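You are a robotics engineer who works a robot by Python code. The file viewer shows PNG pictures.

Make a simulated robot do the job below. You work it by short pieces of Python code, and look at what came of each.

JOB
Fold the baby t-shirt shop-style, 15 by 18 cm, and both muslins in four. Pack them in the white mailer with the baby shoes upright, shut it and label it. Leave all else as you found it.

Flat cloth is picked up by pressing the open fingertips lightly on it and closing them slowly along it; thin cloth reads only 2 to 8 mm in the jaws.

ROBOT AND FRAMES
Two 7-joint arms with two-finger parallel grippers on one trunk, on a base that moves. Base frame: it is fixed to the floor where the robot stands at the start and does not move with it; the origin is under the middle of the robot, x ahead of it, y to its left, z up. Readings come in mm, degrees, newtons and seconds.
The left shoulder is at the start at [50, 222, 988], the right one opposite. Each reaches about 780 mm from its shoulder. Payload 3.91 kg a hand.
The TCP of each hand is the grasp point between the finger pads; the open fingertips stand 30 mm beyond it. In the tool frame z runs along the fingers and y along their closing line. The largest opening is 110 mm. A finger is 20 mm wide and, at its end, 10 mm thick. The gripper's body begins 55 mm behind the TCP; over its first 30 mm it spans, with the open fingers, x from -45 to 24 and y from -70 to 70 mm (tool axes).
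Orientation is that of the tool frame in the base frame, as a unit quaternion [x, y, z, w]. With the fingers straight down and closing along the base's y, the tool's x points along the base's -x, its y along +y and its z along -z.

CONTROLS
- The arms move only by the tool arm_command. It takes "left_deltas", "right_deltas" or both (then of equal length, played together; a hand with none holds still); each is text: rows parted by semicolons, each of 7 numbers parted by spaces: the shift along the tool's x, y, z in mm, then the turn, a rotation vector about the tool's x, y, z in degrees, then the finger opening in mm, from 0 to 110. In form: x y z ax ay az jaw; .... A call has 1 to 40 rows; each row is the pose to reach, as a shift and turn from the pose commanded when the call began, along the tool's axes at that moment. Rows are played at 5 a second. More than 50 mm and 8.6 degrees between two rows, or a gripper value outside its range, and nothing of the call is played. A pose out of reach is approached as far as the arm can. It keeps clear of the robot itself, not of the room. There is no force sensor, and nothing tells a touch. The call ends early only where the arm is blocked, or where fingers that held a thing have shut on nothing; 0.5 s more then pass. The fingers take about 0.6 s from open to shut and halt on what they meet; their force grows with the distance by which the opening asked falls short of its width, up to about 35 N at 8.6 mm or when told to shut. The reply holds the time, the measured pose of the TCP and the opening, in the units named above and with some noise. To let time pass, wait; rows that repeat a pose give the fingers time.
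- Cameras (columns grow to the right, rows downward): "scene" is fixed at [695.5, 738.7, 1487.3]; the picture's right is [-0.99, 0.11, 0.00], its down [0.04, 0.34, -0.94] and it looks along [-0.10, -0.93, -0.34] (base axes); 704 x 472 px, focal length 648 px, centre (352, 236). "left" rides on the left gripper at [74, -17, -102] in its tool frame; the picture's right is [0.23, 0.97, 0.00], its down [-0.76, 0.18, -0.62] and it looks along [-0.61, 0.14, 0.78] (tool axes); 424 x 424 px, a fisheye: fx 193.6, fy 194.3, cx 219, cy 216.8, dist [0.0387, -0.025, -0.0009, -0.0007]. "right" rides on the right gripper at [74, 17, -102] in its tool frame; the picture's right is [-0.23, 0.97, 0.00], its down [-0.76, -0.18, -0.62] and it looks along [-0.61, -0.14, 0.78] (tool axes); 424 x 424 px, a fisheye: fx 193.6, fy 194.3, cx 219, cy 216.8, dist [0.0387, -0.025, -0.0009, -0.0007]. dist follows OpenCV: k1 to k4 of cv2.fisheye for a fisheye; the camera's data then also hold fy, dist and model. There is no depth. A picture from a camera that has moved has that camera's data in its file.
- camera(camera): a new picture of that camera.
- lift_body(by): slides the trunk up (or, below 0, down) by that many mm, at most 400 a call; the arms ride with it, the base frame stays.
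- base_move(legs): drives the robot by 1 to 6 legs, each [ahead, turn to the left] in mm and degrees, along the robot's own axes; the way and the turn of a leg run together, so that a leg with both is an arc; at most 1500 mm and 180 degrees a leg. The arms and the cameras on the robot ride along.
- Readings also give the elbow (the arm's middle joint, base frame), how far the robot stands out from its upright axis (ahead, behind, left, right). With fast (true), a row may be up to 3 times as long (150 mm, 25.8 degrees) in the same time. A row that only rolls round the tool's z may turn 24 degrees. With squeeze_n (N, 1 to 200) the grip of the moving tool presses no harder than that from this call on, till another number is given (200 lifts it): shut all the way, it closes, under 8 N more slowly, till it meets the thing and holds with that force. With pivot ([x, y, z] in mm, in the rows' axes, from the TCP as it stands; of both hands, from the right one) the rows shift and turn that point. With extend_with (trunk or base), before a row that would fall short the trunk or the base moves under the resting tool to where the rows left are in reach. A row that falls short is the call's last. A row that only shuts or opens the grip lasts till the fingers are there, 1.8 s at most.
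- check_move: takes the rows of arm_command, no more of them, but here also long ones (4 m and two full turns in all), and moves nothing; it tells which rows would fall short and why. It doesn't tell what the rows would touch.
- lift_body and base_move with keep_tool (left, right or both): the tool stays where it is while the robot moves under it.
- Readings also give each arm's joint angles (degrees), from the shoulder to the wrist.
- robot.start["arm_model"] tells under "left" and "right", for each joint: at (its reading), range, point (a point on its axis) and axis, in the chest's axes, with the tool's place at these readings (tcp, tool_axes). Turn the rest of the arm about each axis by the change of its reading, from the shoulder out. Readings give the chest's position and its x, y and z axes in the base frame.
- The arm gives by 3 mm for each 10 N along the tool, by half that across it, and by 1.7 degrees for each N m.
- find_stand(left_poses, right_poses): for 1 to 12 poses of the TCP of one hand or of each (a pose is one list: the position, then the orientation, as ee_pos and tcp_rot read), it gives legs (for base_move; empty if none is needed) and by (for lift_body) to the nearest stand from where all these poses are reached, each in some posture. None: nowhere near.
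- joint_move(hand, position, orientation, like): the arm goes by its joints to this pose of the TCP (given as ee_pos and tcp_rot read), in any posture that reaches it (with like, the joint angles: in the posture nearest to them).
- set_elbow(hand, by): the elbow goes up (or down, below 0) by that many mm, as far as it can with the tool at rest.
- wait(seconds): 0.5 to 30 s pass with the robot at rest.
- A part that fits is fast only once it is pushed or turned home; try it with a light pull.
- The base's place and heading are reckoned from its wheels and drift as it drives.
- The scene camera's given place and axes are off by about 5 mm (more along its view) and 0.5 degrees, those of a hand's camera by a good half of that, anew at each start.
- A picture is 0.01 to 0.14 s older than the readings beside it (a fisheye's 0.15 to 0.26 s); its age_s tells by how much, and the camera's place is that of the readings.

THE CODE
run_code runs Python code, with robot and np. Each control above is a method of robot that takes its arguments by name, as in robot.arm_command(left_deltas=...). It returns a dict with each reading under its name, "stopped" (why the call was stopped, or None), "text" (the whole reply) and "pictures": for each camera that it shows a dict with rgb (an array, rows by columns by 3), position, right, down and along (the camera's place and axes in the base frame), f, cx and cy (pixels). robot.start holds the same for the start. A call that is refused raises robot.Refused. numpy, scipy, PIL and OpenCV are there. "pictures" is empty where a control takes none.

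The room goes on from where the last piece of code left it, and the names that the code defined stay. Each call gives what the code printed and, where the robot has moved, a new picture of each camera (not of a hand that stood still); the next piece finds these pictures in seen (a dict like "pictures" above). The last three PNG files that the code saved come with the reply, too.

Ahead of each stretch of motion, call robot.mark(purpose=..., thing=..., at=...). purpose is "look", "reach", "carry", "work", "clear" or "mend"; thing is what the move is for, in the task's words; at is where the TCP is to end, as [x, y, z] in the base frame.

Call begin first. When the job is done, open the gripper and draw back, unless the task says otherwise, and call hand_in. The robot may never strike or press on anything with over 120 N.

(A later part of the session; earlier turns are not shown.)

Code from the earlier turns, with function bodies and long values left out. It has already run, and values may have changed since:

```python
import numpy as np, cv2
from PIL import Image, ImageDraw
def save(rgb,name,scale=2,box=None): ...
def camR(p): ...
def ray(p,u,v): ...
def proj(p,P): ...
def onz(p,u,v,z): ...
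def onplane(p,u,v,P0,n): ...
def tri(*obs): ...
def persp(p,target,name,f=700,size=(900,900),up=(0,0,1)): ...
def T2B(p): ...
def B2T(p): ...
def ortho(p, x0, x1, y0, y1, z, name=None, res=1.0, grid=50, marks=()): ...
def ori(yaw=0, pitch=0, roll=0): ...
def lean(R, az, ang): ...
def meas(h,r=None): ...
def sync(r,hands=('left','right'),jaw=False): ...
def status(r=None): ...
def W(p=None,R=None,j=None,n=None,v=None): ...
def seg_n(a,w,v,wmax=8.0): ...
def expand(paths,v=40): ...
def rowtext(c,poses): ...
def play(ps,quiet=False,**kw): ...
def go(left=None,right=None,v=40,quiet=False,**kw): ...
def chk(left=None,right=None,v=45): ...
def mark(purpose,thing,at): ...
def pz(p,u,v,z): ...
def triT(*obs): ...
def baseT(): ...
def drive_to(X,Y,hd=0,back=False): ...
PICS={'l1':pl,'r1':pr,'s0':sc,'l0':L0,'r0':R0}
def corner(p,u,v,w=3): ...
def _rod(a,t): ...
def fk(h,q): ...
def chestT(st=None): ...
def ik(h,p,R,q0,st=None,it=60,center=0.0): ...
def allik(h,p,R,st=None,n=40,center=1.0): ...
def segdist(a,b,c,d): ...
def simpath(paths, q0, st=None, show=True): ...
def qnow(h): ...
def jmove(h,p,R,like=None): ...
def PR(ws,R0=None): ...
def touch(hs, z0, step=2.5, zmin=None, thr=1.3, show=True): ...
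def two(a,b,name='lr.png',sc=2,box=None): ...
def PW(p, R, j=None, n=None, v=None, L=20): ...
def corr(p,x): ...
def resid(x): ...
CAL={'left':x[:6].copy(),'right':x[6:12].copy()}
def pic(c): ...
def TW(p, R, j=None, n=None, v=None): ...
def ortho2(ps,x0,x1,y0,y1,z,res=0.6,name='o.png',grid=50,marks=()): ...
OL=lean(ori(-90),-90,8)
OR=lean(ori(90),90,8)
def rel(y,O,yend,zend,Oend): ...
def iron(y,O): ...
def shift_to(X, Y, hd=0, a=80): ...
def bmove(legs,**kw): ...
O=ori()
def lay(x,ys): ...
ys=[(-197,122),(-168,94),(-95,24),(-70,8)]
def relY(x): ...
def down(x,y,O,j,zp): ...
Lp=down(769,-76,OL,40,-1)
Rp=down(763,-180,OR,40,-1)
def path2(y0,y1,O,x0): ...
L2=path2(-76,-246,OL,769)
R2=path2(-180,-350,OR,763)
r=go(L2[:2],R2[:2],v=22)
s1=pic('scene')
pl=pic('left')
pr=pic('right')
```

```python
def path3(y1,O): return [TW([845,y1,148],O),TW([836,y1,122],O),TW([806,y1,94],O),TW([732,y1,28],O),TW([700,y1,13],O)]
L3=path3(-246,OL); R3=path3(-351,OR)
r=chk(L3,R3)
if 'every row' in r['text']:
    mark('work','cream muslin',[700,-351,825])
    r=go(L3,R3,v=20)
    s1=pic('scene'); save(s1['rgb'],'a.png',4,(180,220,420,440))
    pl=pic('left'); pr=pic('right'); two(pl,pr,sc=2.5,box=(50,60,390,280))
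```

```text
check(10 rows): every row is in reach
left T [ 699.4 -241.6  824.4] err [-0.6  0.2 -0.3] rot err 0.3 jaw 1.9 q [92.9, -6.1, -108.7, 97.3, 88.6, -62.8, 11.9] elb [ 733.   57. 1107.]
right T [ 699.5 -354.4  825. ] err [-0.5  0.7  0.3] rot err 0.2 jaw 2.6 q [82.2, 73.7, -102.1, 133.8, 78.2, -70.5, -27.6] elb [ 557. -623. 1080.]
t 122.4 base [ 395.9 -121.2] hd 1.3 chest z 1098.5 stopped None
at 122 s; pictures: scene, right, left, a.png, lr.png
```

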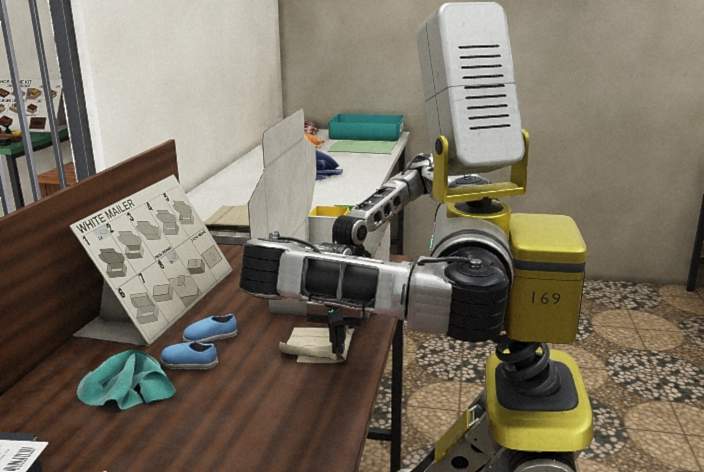

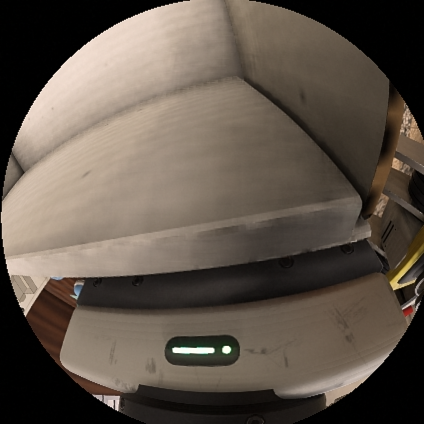

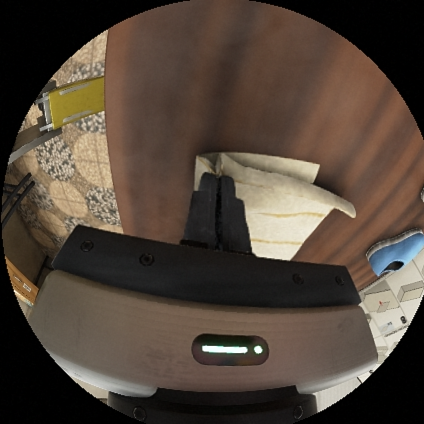

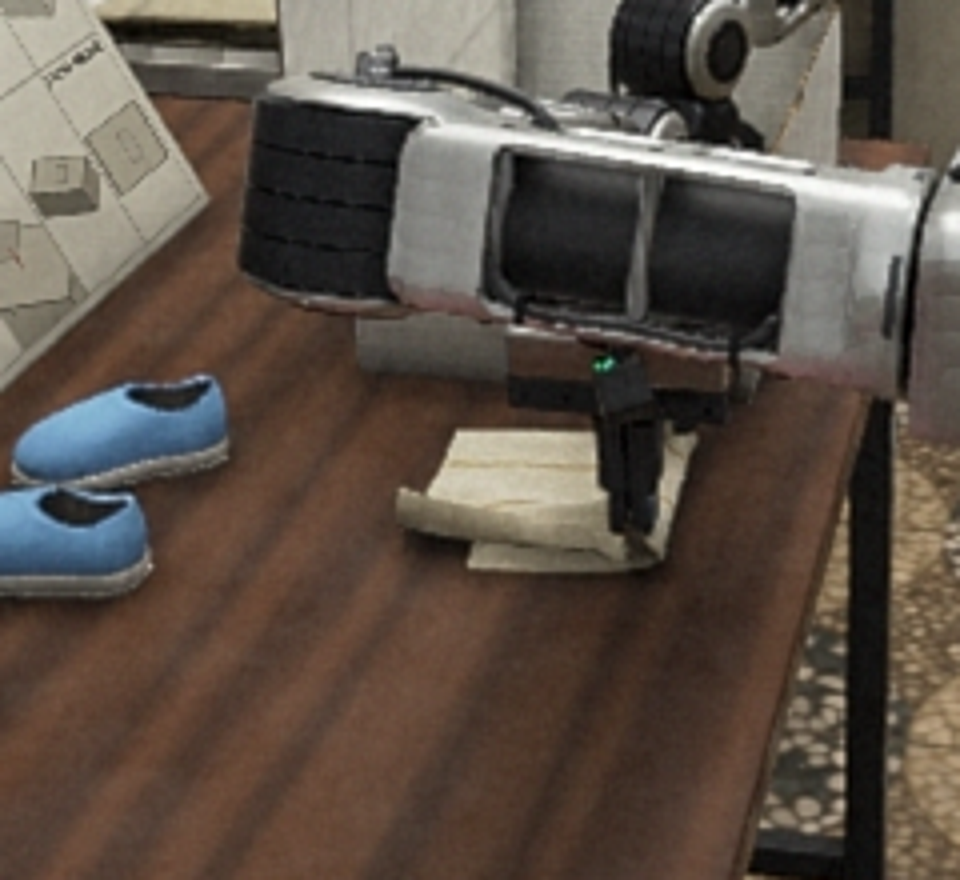

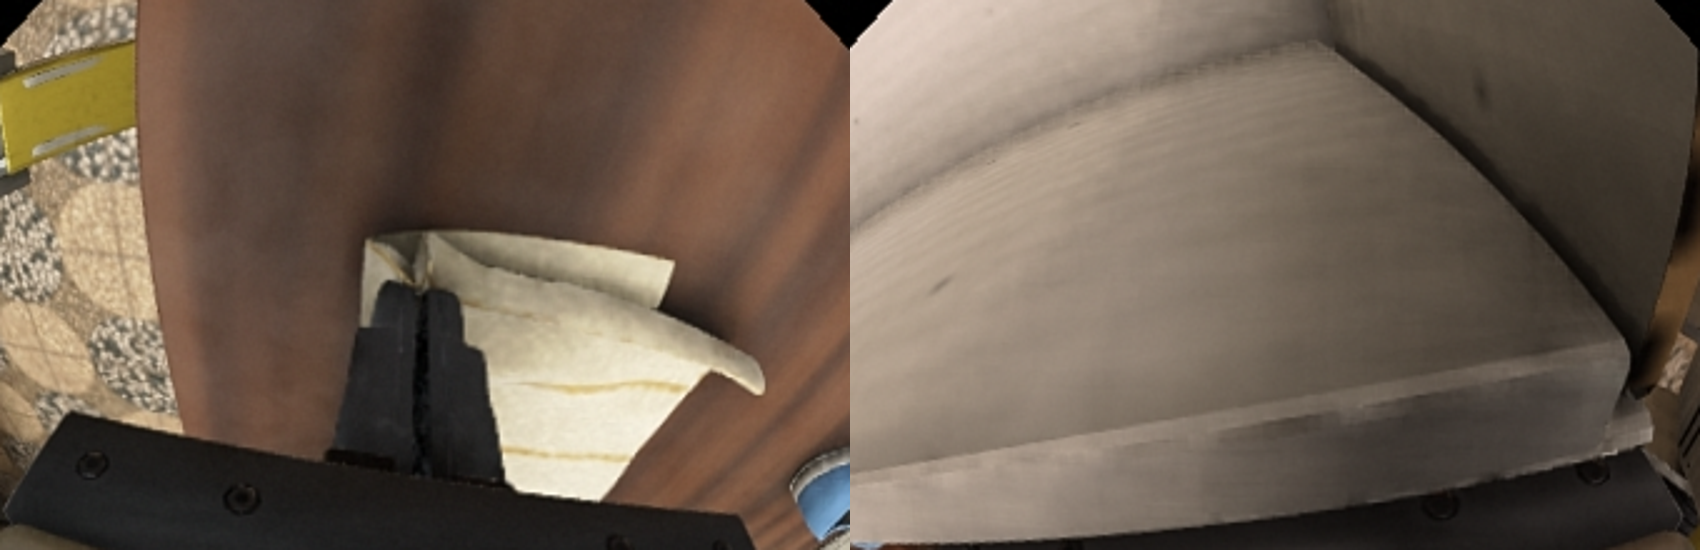

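```python
mark('clear','cream muslin',[740,-351,950])
def relX(y,O,end): return [W(j=20,n=3),TW([680,y,17],O,20,v=12),TW([680,y,55],O,26),end]
r=go(relX(-246,OL,TW([760,-130,140],ori(-60),36)),relX(-351,OR,TW([770,-320,150],ori(35),36)),v=35)
s1=pic('scene'); save(s1['rgb'],'a.png',4,(180,220,420,440))
pl=pic('left'); pr=pic('right'); PICS['l12']=pl; PICS['r12']=pr
ortho2([pl,pr],630,900,-420,-180,787,res=0.35,grid=25)
```

```text
left T [ 760.2 -129.4  952.1] err [0.2 0.6 0.1] rot err 0.3 jaw 36.0 q [108.3, 12.8, -100.8, 102.7, 106.0, -79.9, 25.2] elb [ 718.  153. 1187.]
right T [ 770.6 -319.5  962.9] err [0.6 0.5 0.9] rot err 0.2 jaw 34.7 q [102.2, 55.3, -93.0, 119.9, 99.7, -92.9, 31.2] elb [ 636. -574. 1136.]
t 126.1 base [ 395.9 -121.2] hd 1.3 chest z 1097.8 stopped None
at 126 s; pictures: scene, right, left, a.png, o.png
```

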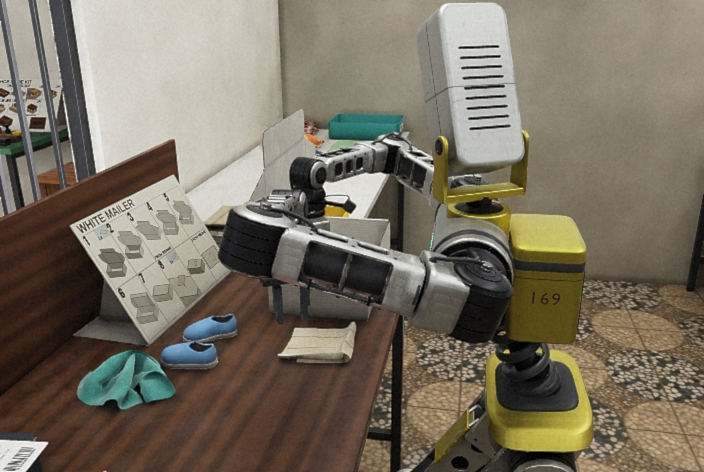

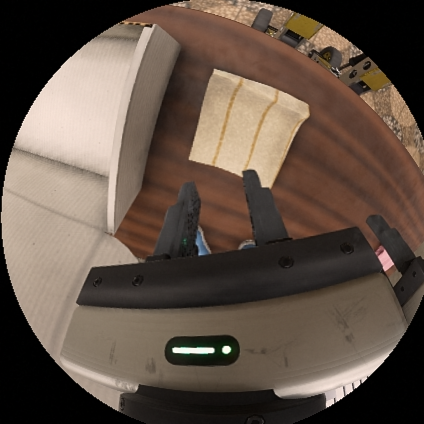

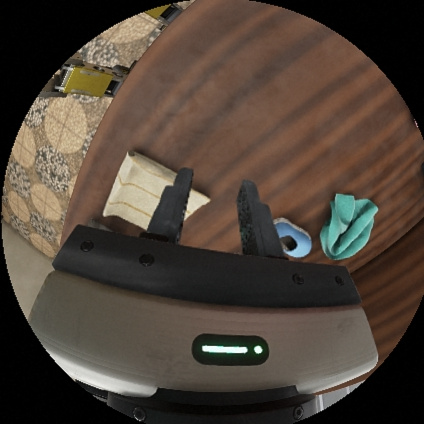

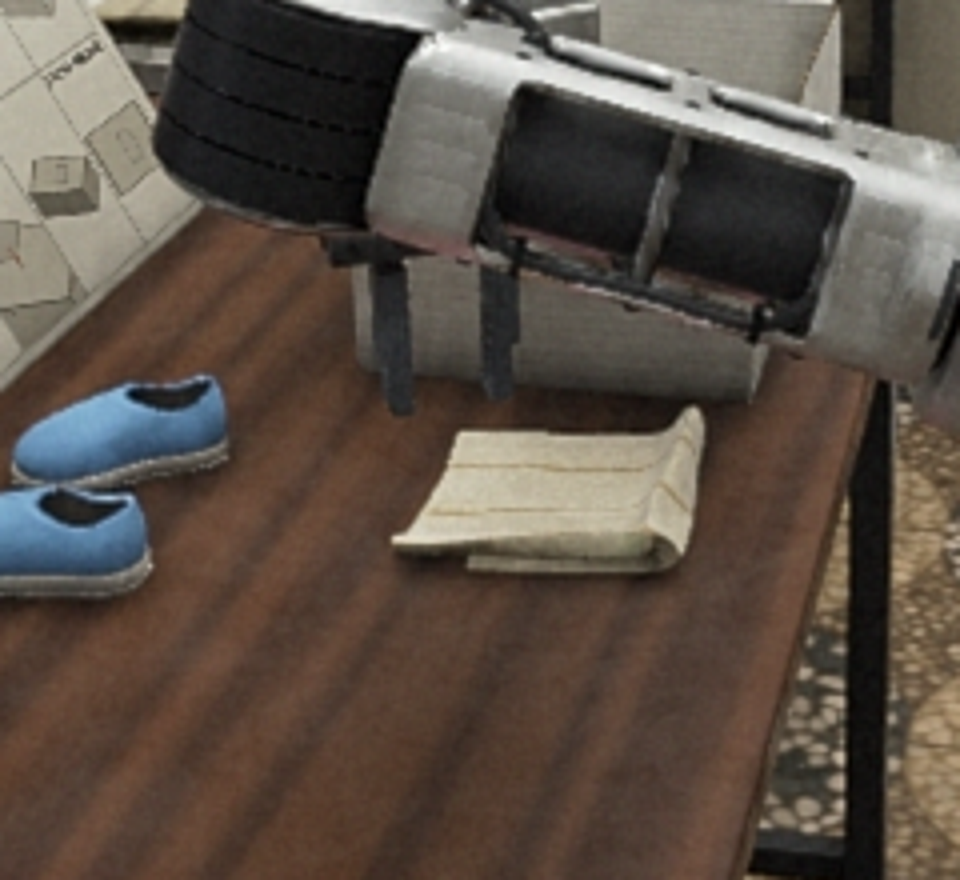

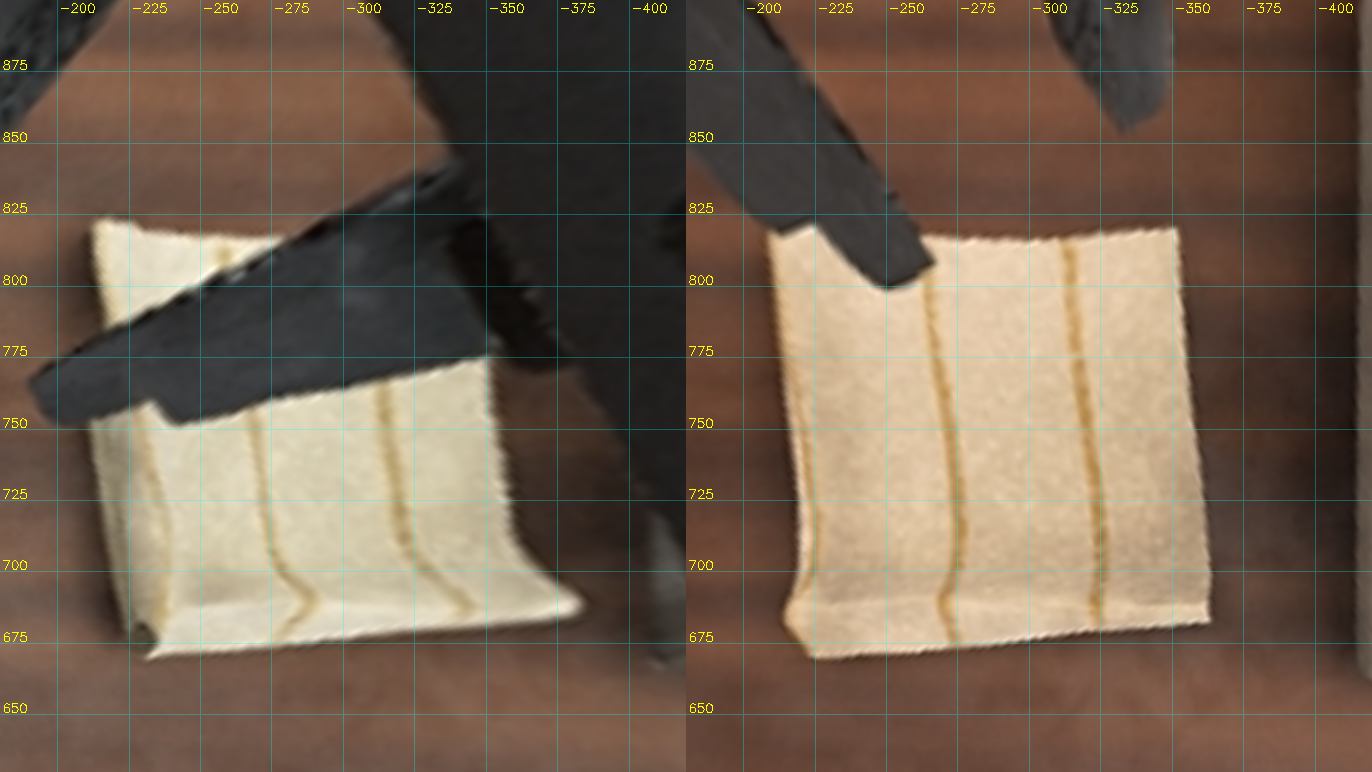

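```python
G=T2B([1075,-55,795])
ims=[]
for k in ['s0','r3','r4','r6','r7','r8','r9','l12']:
    p=PICS[k]; 
    if k in ('r3','r4','r6'): p=corr(p,CAL['right'])
    d=np.linalg.norm(np.array(p['position'])-G)
    v=persp(p,G,None,f=d*1.9,size=(450,450),up=tuple(T2B([1,0,0])) if k!='s0' else (0,0,1)); im=v['rgb'].copy(); cv2.putText(im,k,(5,20),0,.7,(255,255,0),2); ims.append(im)
Image.fromarray(np.vstack([np.hstack(ims[:4]),np.hstack(ims[4:])])).save('a.png')
print(pz(s1,297,360.5,783),pz(s1,278,355.5,792),pz(s1,294,328,787))
```

```text
[ 780.1 -235.2  783. ] [ 820.1 -232.9  792. ] [ 821.4 -364.9  787. ]
at 126 s; pictures: a.png
```

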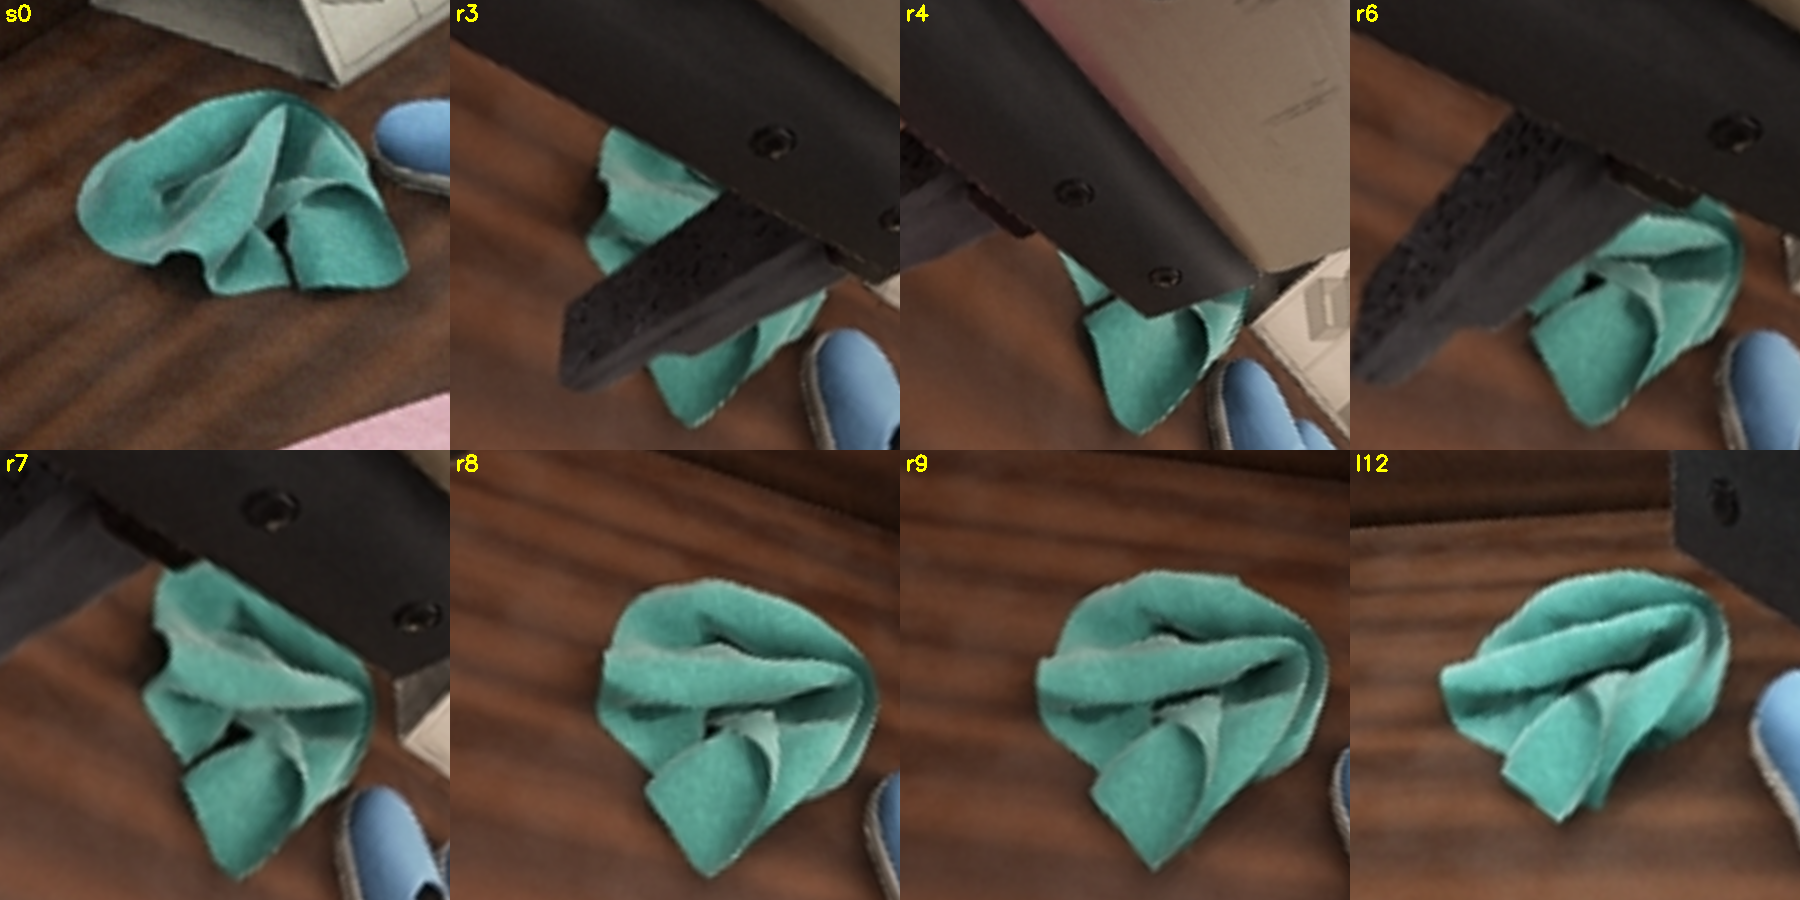

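```python
mark('reach','green muslin',[1000,-30,900])
Lp=[TW([1040,-20,115],ori(0,22),90)]
r=chk(Lp)
r=go(Lp)
pl=pic('left'); PICS['l13']=pl
persp(pl,T2B([1060,-45,795]),'a.png',f=1100,size=(1000,1000),up=tuple(T2B([1,0,0])))
ortho2([pl],920,1200,-200,80,790,res=0.3,grid=25)
```

```text
check(8 rows): every row is in reach
left T [1029.2  -20.   924.6] err [ 0.4 -0.  -0.2] rot err 0.2 jaw 89.9 q [99.3, 12.4, -108.8, 57.1, 91.7, -64.8, 44.9] elb [ 729.  151. 1139.]
right T [ 770.  -319.9  962.7] err [-0.   0.1  0.7] rot err 0.3 jaw 34.7 q [102.2, 55.5, -93.0, 120.2, 99.6, -92.8, 31.1] elb [ 636. -574. 1136.]
t 128.3 base [ 395.9 -121.2] hd 1.3 chest z 1098.0 stopped None
at 128 s; pictures: scene, left, a.png, o.png
```

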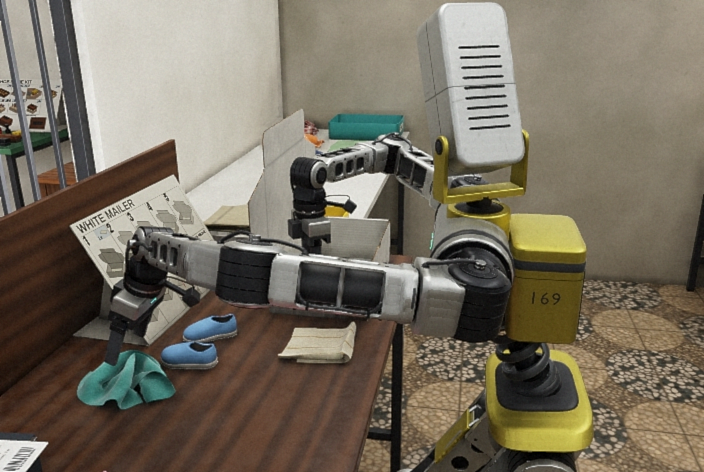

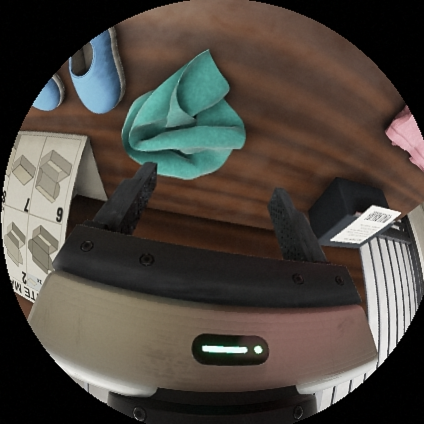

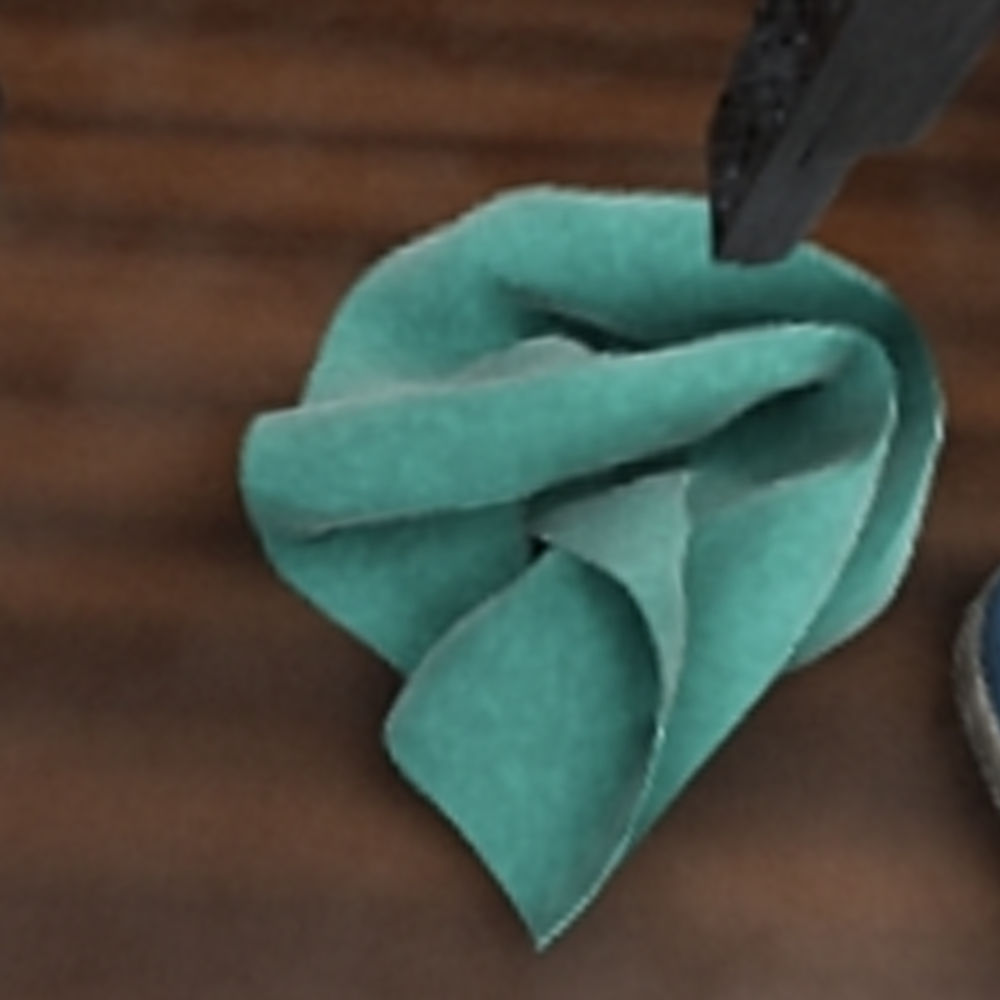

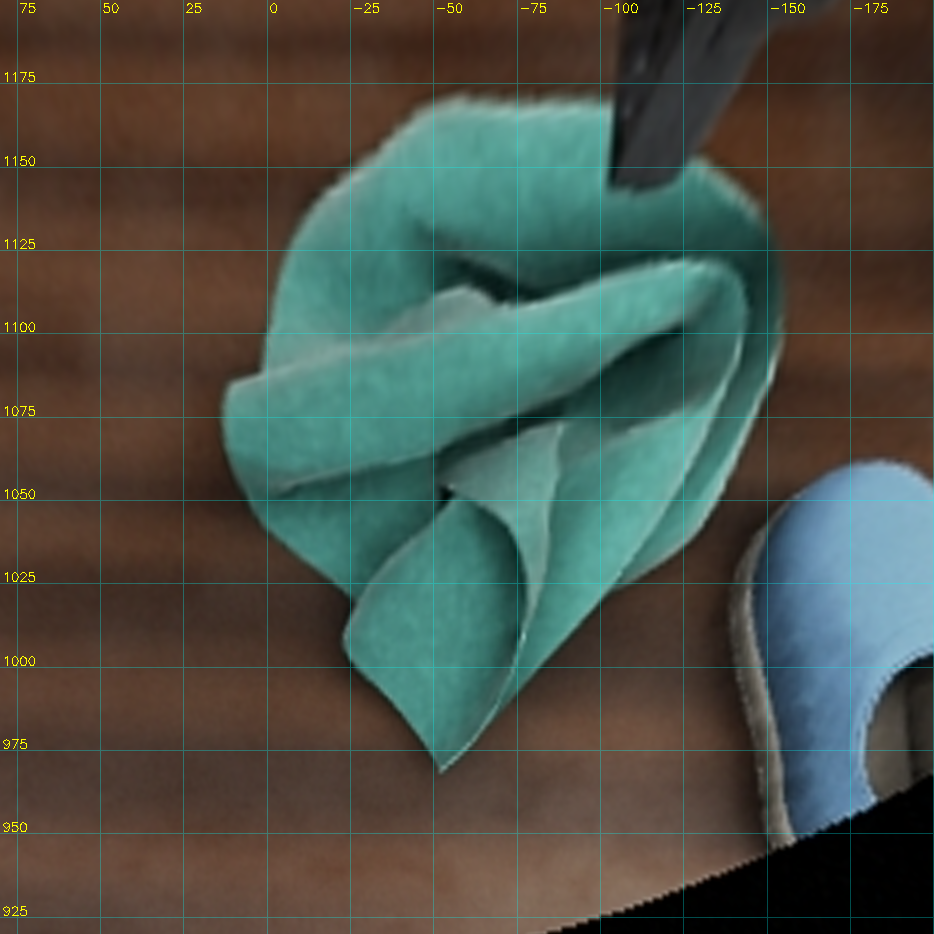

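```python
s1=pic('scene')
vs=persp(s1,G,None,f=4200,size=(800,700)); v12=persp(PICS['l12'],G,None,f=1500,size=(800,700),up=tuple(T2B([1,0,0])))
v13=persp(pl,T2B([1060,-45,795]),None,f=1100,size=(1000,1000),up=tuple(T2B([1,0,0])))
def raydraw(v,src,pts):
    im=v['rgb'].copy()
    for i,(u,w) in enumerate(pts):
        for z in (782,792,802,812,822,832):
            q=proj(v,onz(src,u,w,z)); cv2.circle(im,(int(q[0]),int(q[1])),3 if z>782 else 5,[(255,0,0),(255,255,0),(0,0,255),(255,0,255),(255,255,255)][i%5],-1 if z>782 else 1)
    return im
pts=[(385,740),(540,950),(525,535),(690,472),(408,672)]
Image.fromarray(np.hstack([raydraw(vs,v13,pts),raydraw(v12,v13,pts)])).save('a.png')
```

```text
at 128 s; pictures: a.png
```

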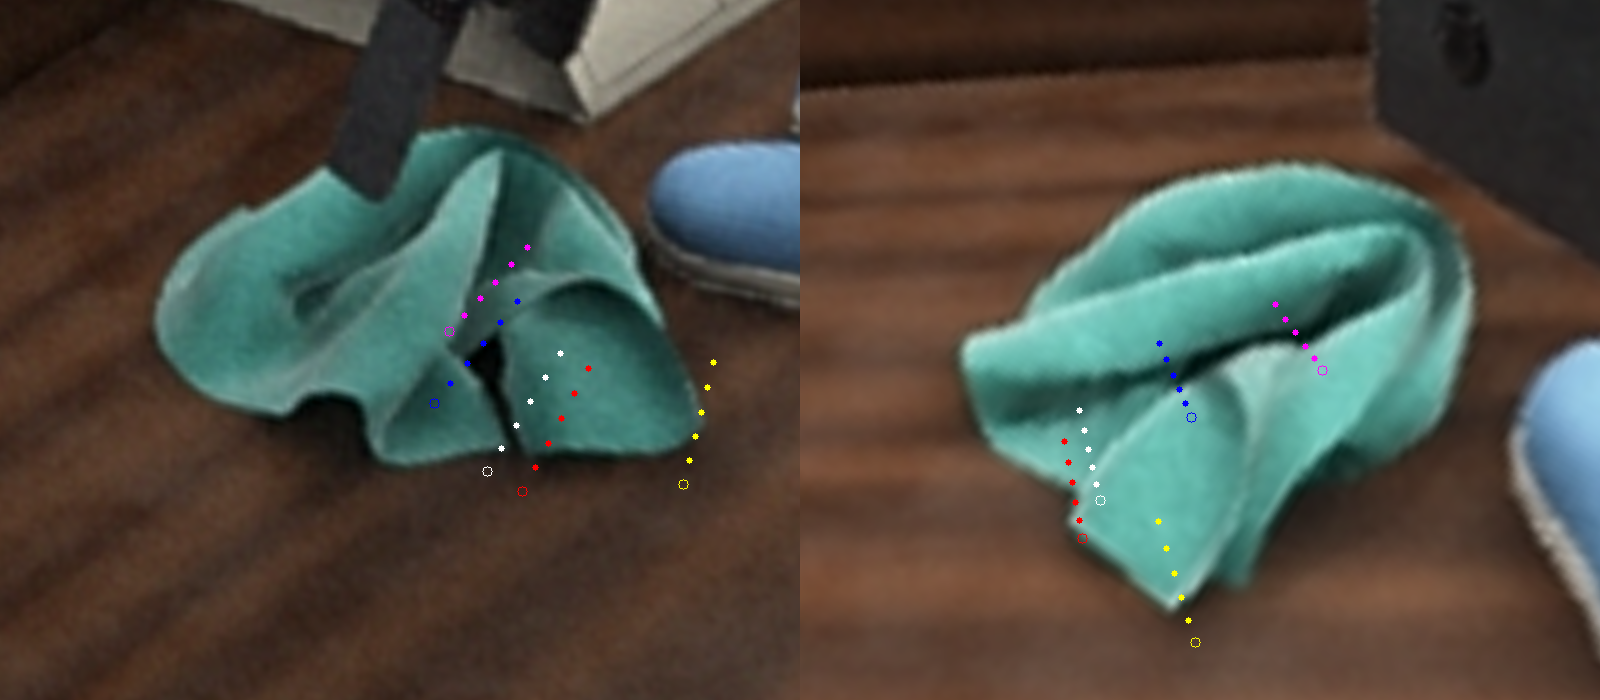

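```python
Og=ori(0,12)
mark('reach','green muslin',[1003,-42,811])
r=go([TW([1000,-41,45],Og,26),TW([1003,-41,8],Og,v=14),TW([1003,-41,-1],Og,n=2),W(n=1)],v=30)
p0=pic('left')
mark('work','green muslin',[1003,-42,811])
r=go([W(j=0,n=5),W(n=2)])
pl=pic('left'); two(p0,pl,sc=3,box=(90,80,350,280))
```

```text
left T [997.1 -41.  813.6] err [0.3 0.  3.3] rot err 0.3 jaw 25.8 q [87.7, 6.9, -110.4, 50.3, 93.0, -63.6, 43.8] elb [ 735.  124. 1081.]
right T [ 769.3 -319.9  963. ] err [-0.7  0.1  1. ] rot err 0.2 jaw 34.7 q [102.0, 55.5, -93.1, 120.2, 99.4, -92.6, 31.2] elb [ 636. -574. 1137.]
t 130.2 base [ 395.9 -121.2] hd 1.3 chest z 1099.5 stopped None
left T [997.5 -42.1 813.5] err [ 0.8 -1.1  3.2] rot err 0.4 jaw 1.8 q [87.5, 6.8, -110.0, 49.7, 93.2, -63.8, 43.4] elb [ 735.  123. 1079.]
right T [ 769.5 -319.9  962.8] err [-0.5  0.1  0.8] rot err 0.3 jaw 34.7 q [102.1, 55.5, -93.1, 120.2, 99.4, -92.7, 31.2] elb [ 636. -574. 1137.]
t 132.8 base [ 395.9 -121.2] hd 1.3 chest z 1099.4 stopped None
at 133 s; pictures: scene, left, lr.png
```

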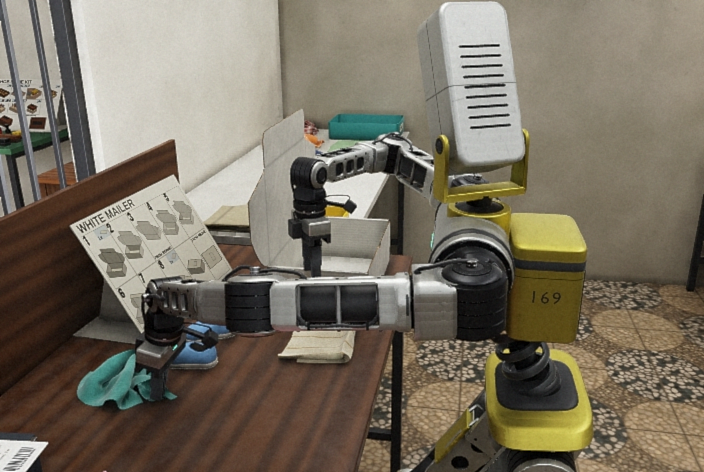

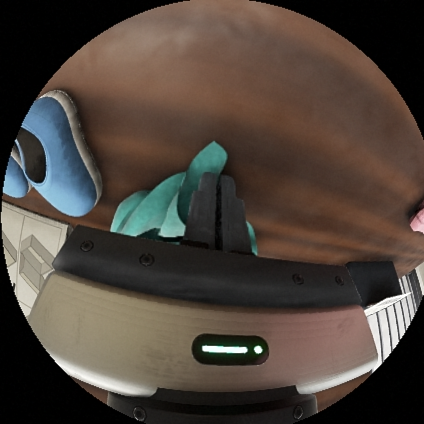

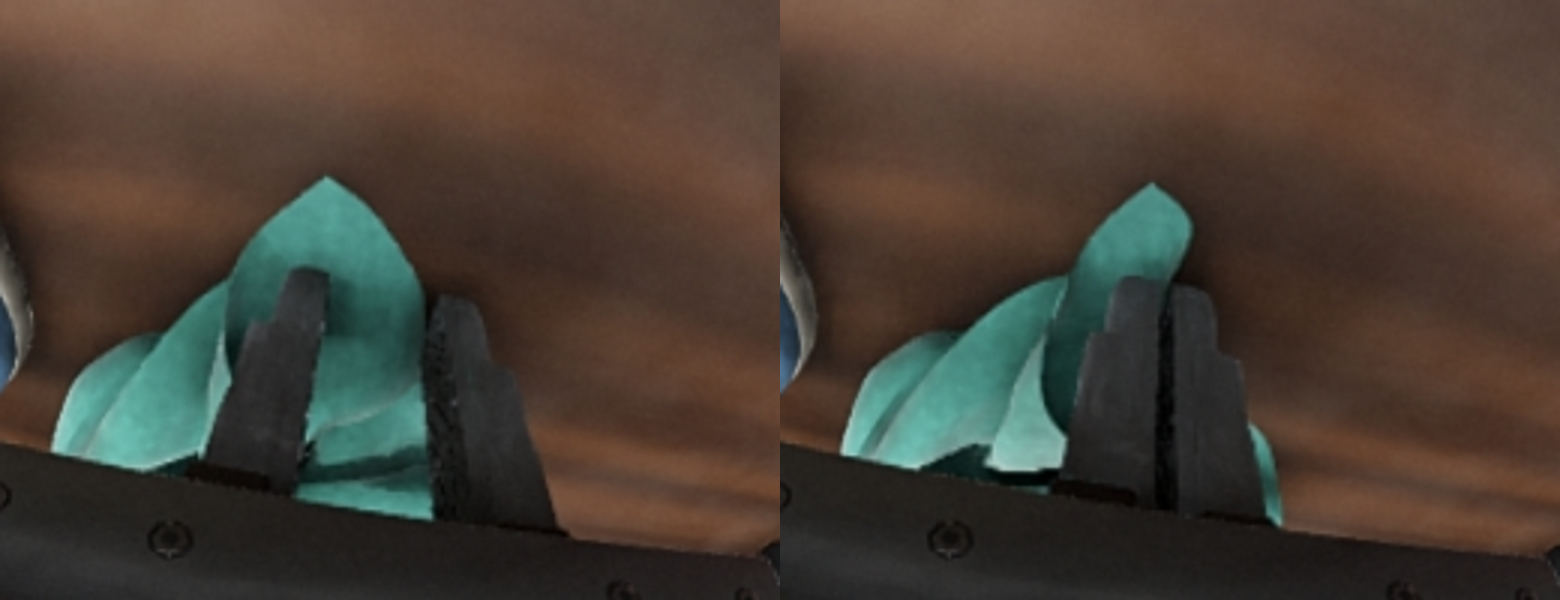

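```python
Lp=[TW([985,-35,70],ori(0,15)),TW([900,-20,230],ori(0,28)),TW([830,-10,385],ori(0,42))]
r=chk(Lp)
if 'every row' in r['text']:
    mark('work','green muslin',[830,-10,1190])
    r=go(Lp,v=28)
    s1=pic('scene'); save(s1['rgb'],'a.png',3.5,(110,170,390,440))
    pl=pic('left'); pr=pic('right'); two(pl,pr)
```

```text
check(11 rows): every row is in reach
left T [ 809.8   -9.6 1188.9] err [-0.2  0.4 -0.4] rot err 0.1 jaw 1.8 q [139.9, 36.3, -97.0, 113.5, 95.3, -84.4, 75.7] elb [ 598.  264. 1289.]
right T [ 770.2 -319.9  962.3] err [0.2 0.1 0.3] rot err 0.2 jaw 34.7 q [102.0, 55.5, -92.9, 120.1, 99.5, -92.9, 31.1] elb [ 636. -574. 1136.]
t 136.6 base [ 395.9 -121.2] hd 1.3 chest z 1097.9 stopped None
at 137 s; pictures: scene, left, a.png, lr.png
```

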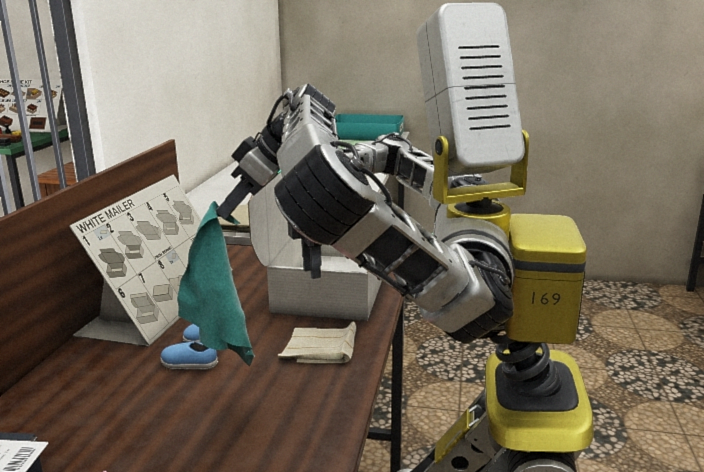

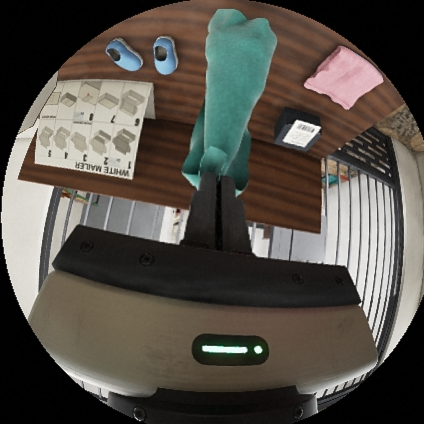

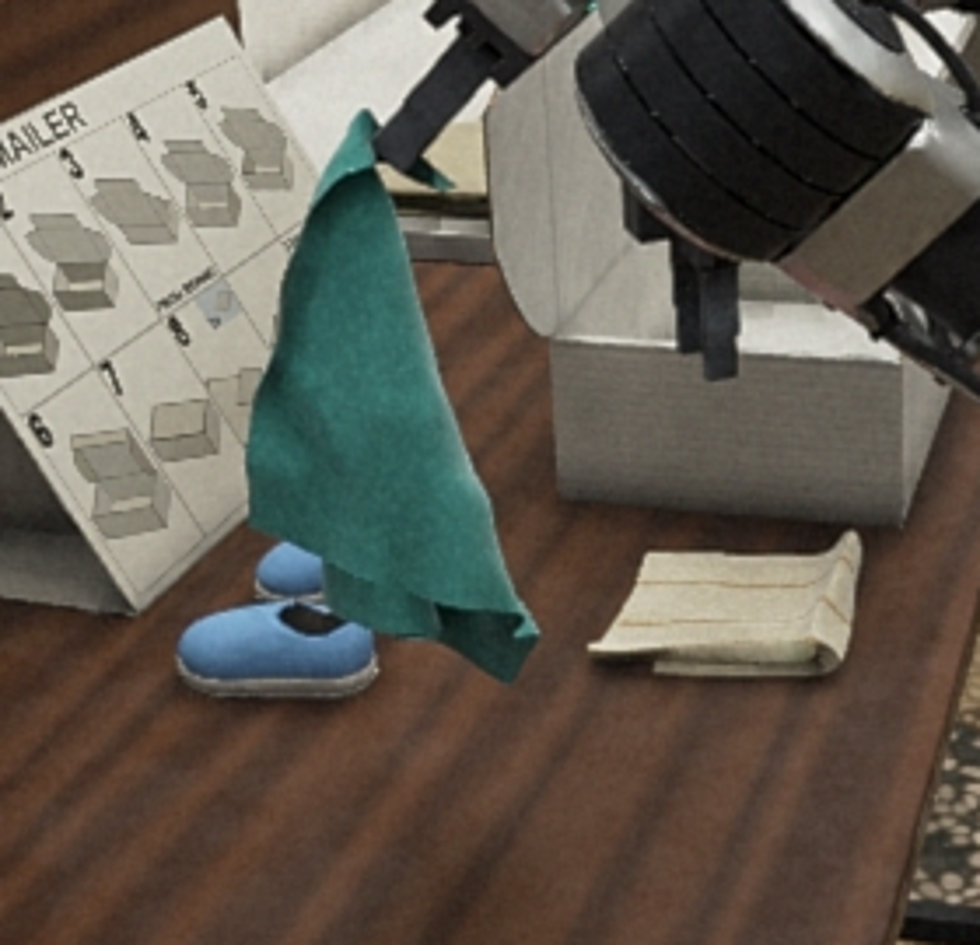

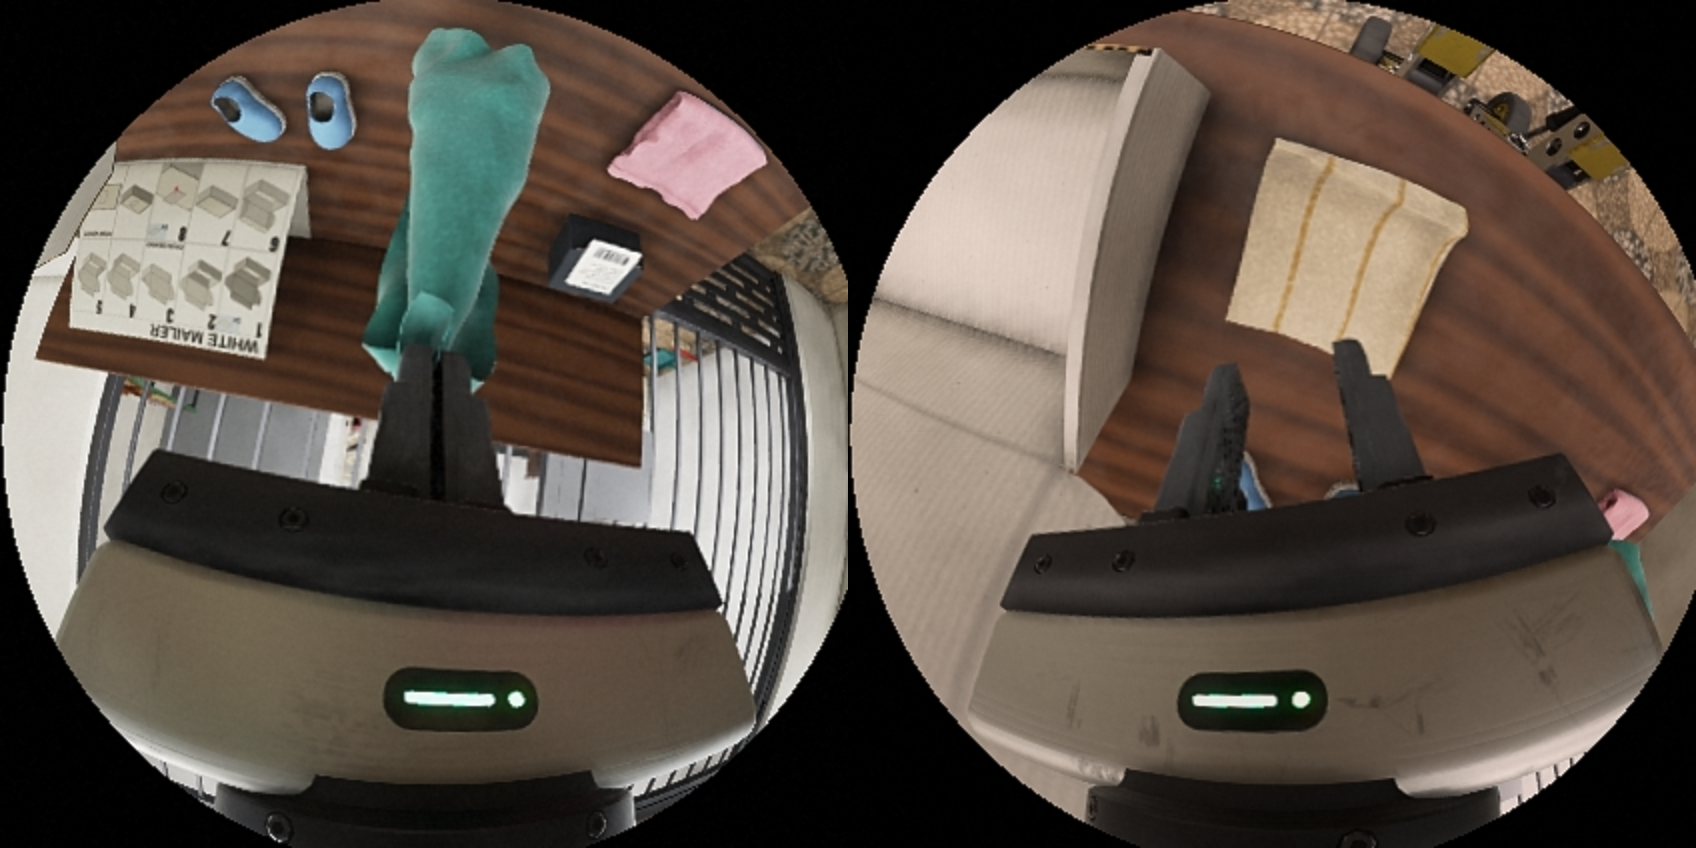

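```python
PICS['l14']=pl
Lp=[TW([1030,-15,372],ori(0,42)),TW([1020,-15,335],ori(0,40)),TW([960,-15,270],ori(0,32)),TW([800,-15,125],ori(0,15)),TW([690,-15,40],ori(0,3)),TW([650,-15,14],ori(0,0))]
r=chk(Lp)
if 'every row' in r['text']:
    mark('work','green muslin',[650,-15,826])
    r=go(Lp,v=25)
    s1=pic('scene'); save(s1['rgb'],'a.png',3.5,(90,280,400,472))
    pl=pic('left'); pr=pic('right'); two(pl,pr)
```

```text
check(18 rows): every row is in reach
left T [649.4 -14.4 825.5] err [-0.6  0.6 -0.5] rot err 0.4 jaw 1.8 q [100.3, 30.9, -121.1, 136.5, 77.0, -65.8, 104.3] elb [ 696.  244. 1137.]
right T [ 770.2 -319.9  962.3] err [0.2 0.1 0.3] rot err 0.3 jaw 34.7 q [101.9, 55.5, -93.0, 120.2, 99.2, -92.7, 31.1] elb [ 636. -574. 1137.]
t 146.4 base [ 395.9 -121.2] hd 1.3 chest z 1099.6 stopped None
at 146 s; pictures: scene, left, a.png, lr.png
```

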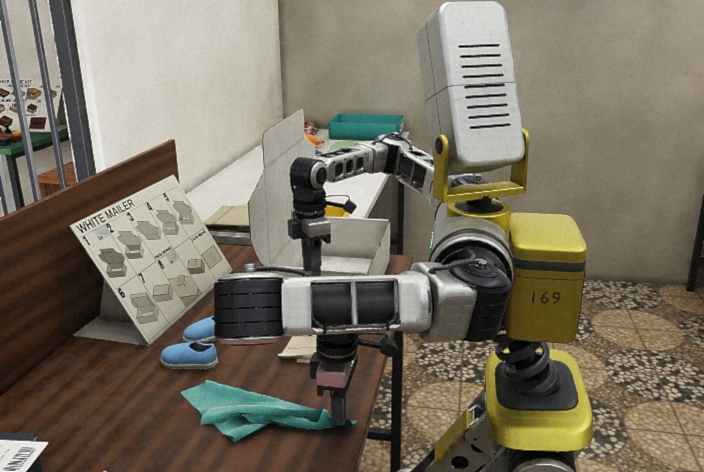

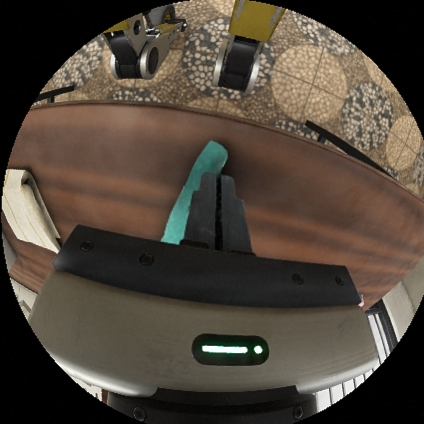

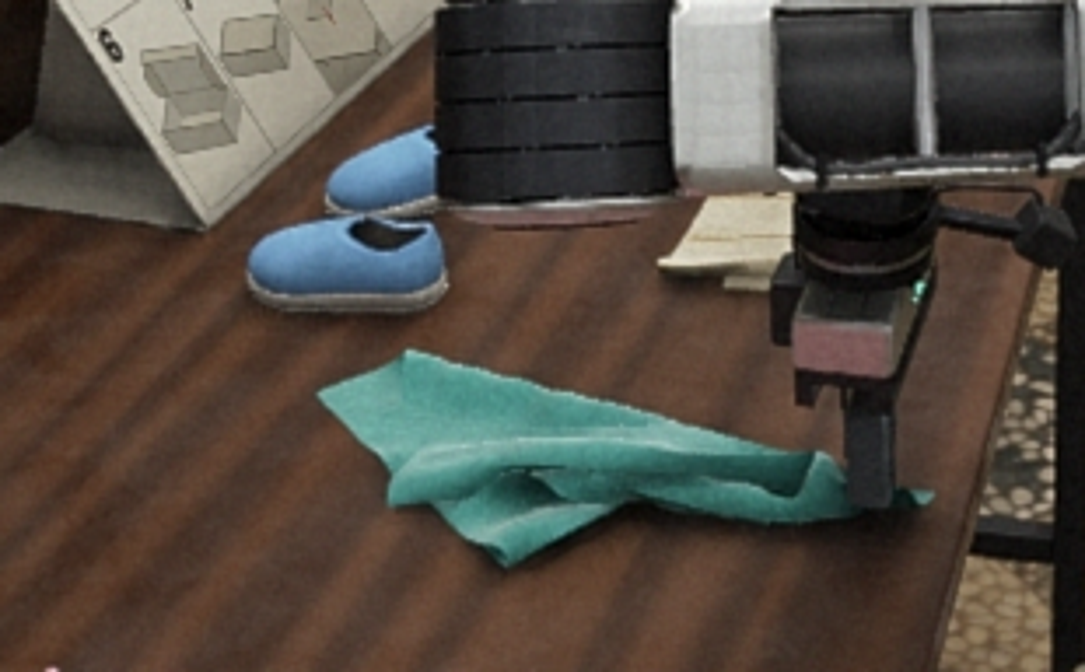

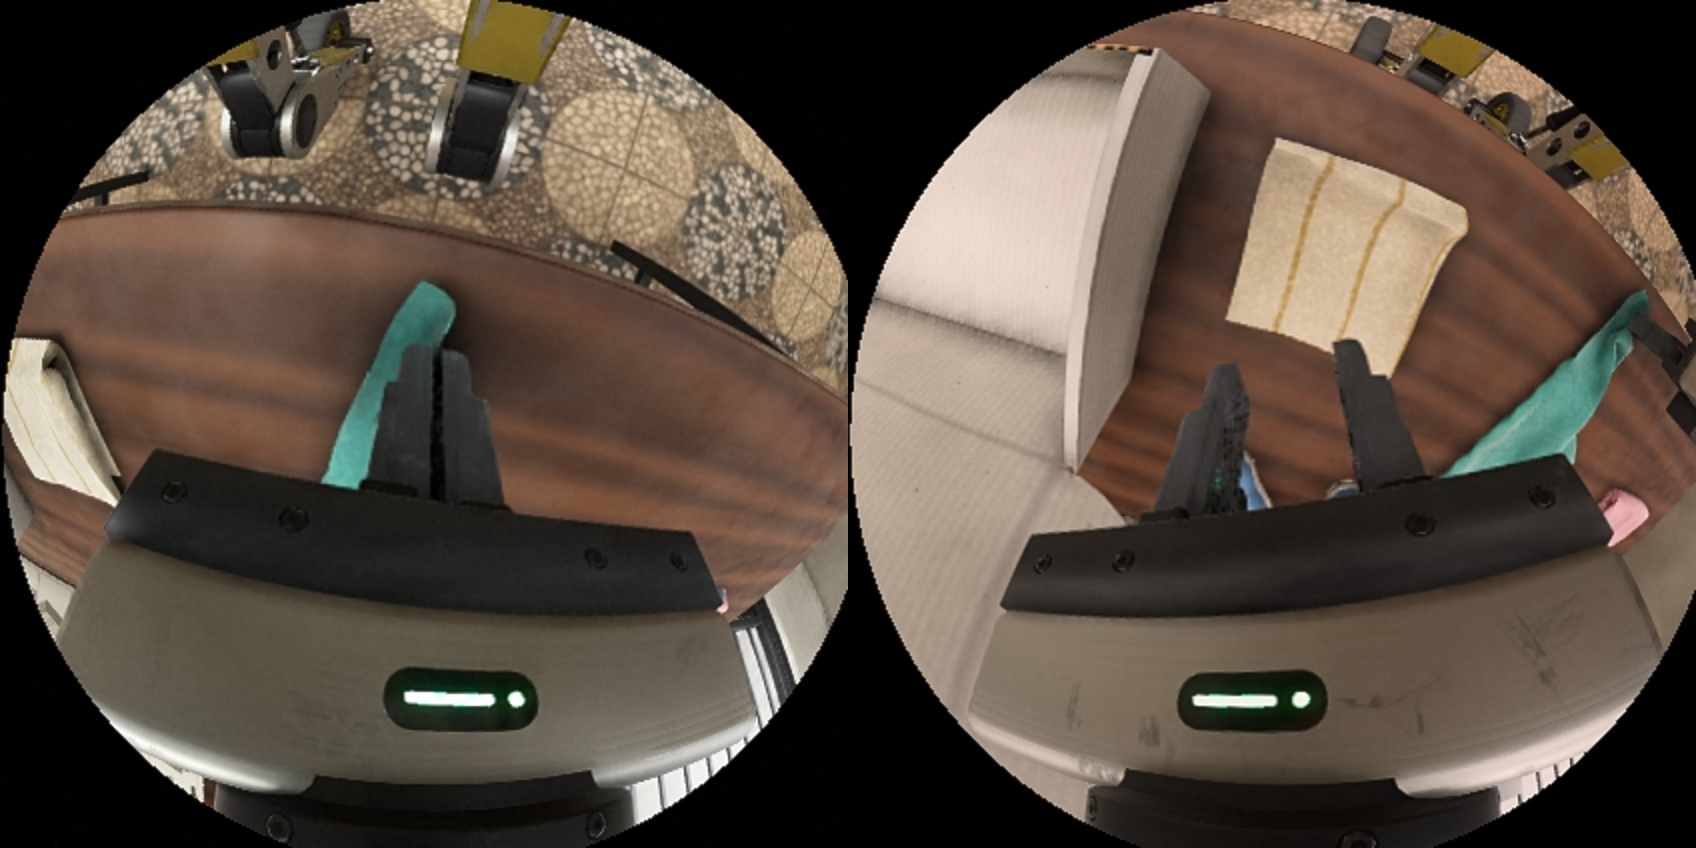

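```python
mark('clear','green muslin',[830,20,950])
r=go([W(j=24,n=3),TW([650,-15,50],ori(),30),TW([860,10,150],ori(0,0),100)],v=35)
pl=pic('left'); PICS['l15']=pl; s1=pic('scene'); PICS['s15']=s1
ortho2([pl],590,1030,-140,140,788,res=0.4,grid=25)
persp(s1,T2B([810,-10,790]),'a.png',f=2700,size=(1200,600))
```

```text
left T [859.4  10.4 962. ] err [-0.6  0.4  0. ] rot err 0.3 jaw 99.5 q [110.0, 30.4, -107.4, 92.3, 107.2, -82.6, 56.8] elb [ 687.  240. 1183.]
right T [ 770.1 -319.9  962.5] err [0.1 0.1 0.5] rot err 0.3 jaw 34.7 q [102.1, 55.5, -92.9, 120.1, 99.5, -92.9, 31.1] elb [ 636. -574. 1136.]
t 149.6 base [ 395.9 -121.2] hd 1.3 chest z 1097.8 stopped None
at 150 s; pictures: scene, left, o.png, a.png
```

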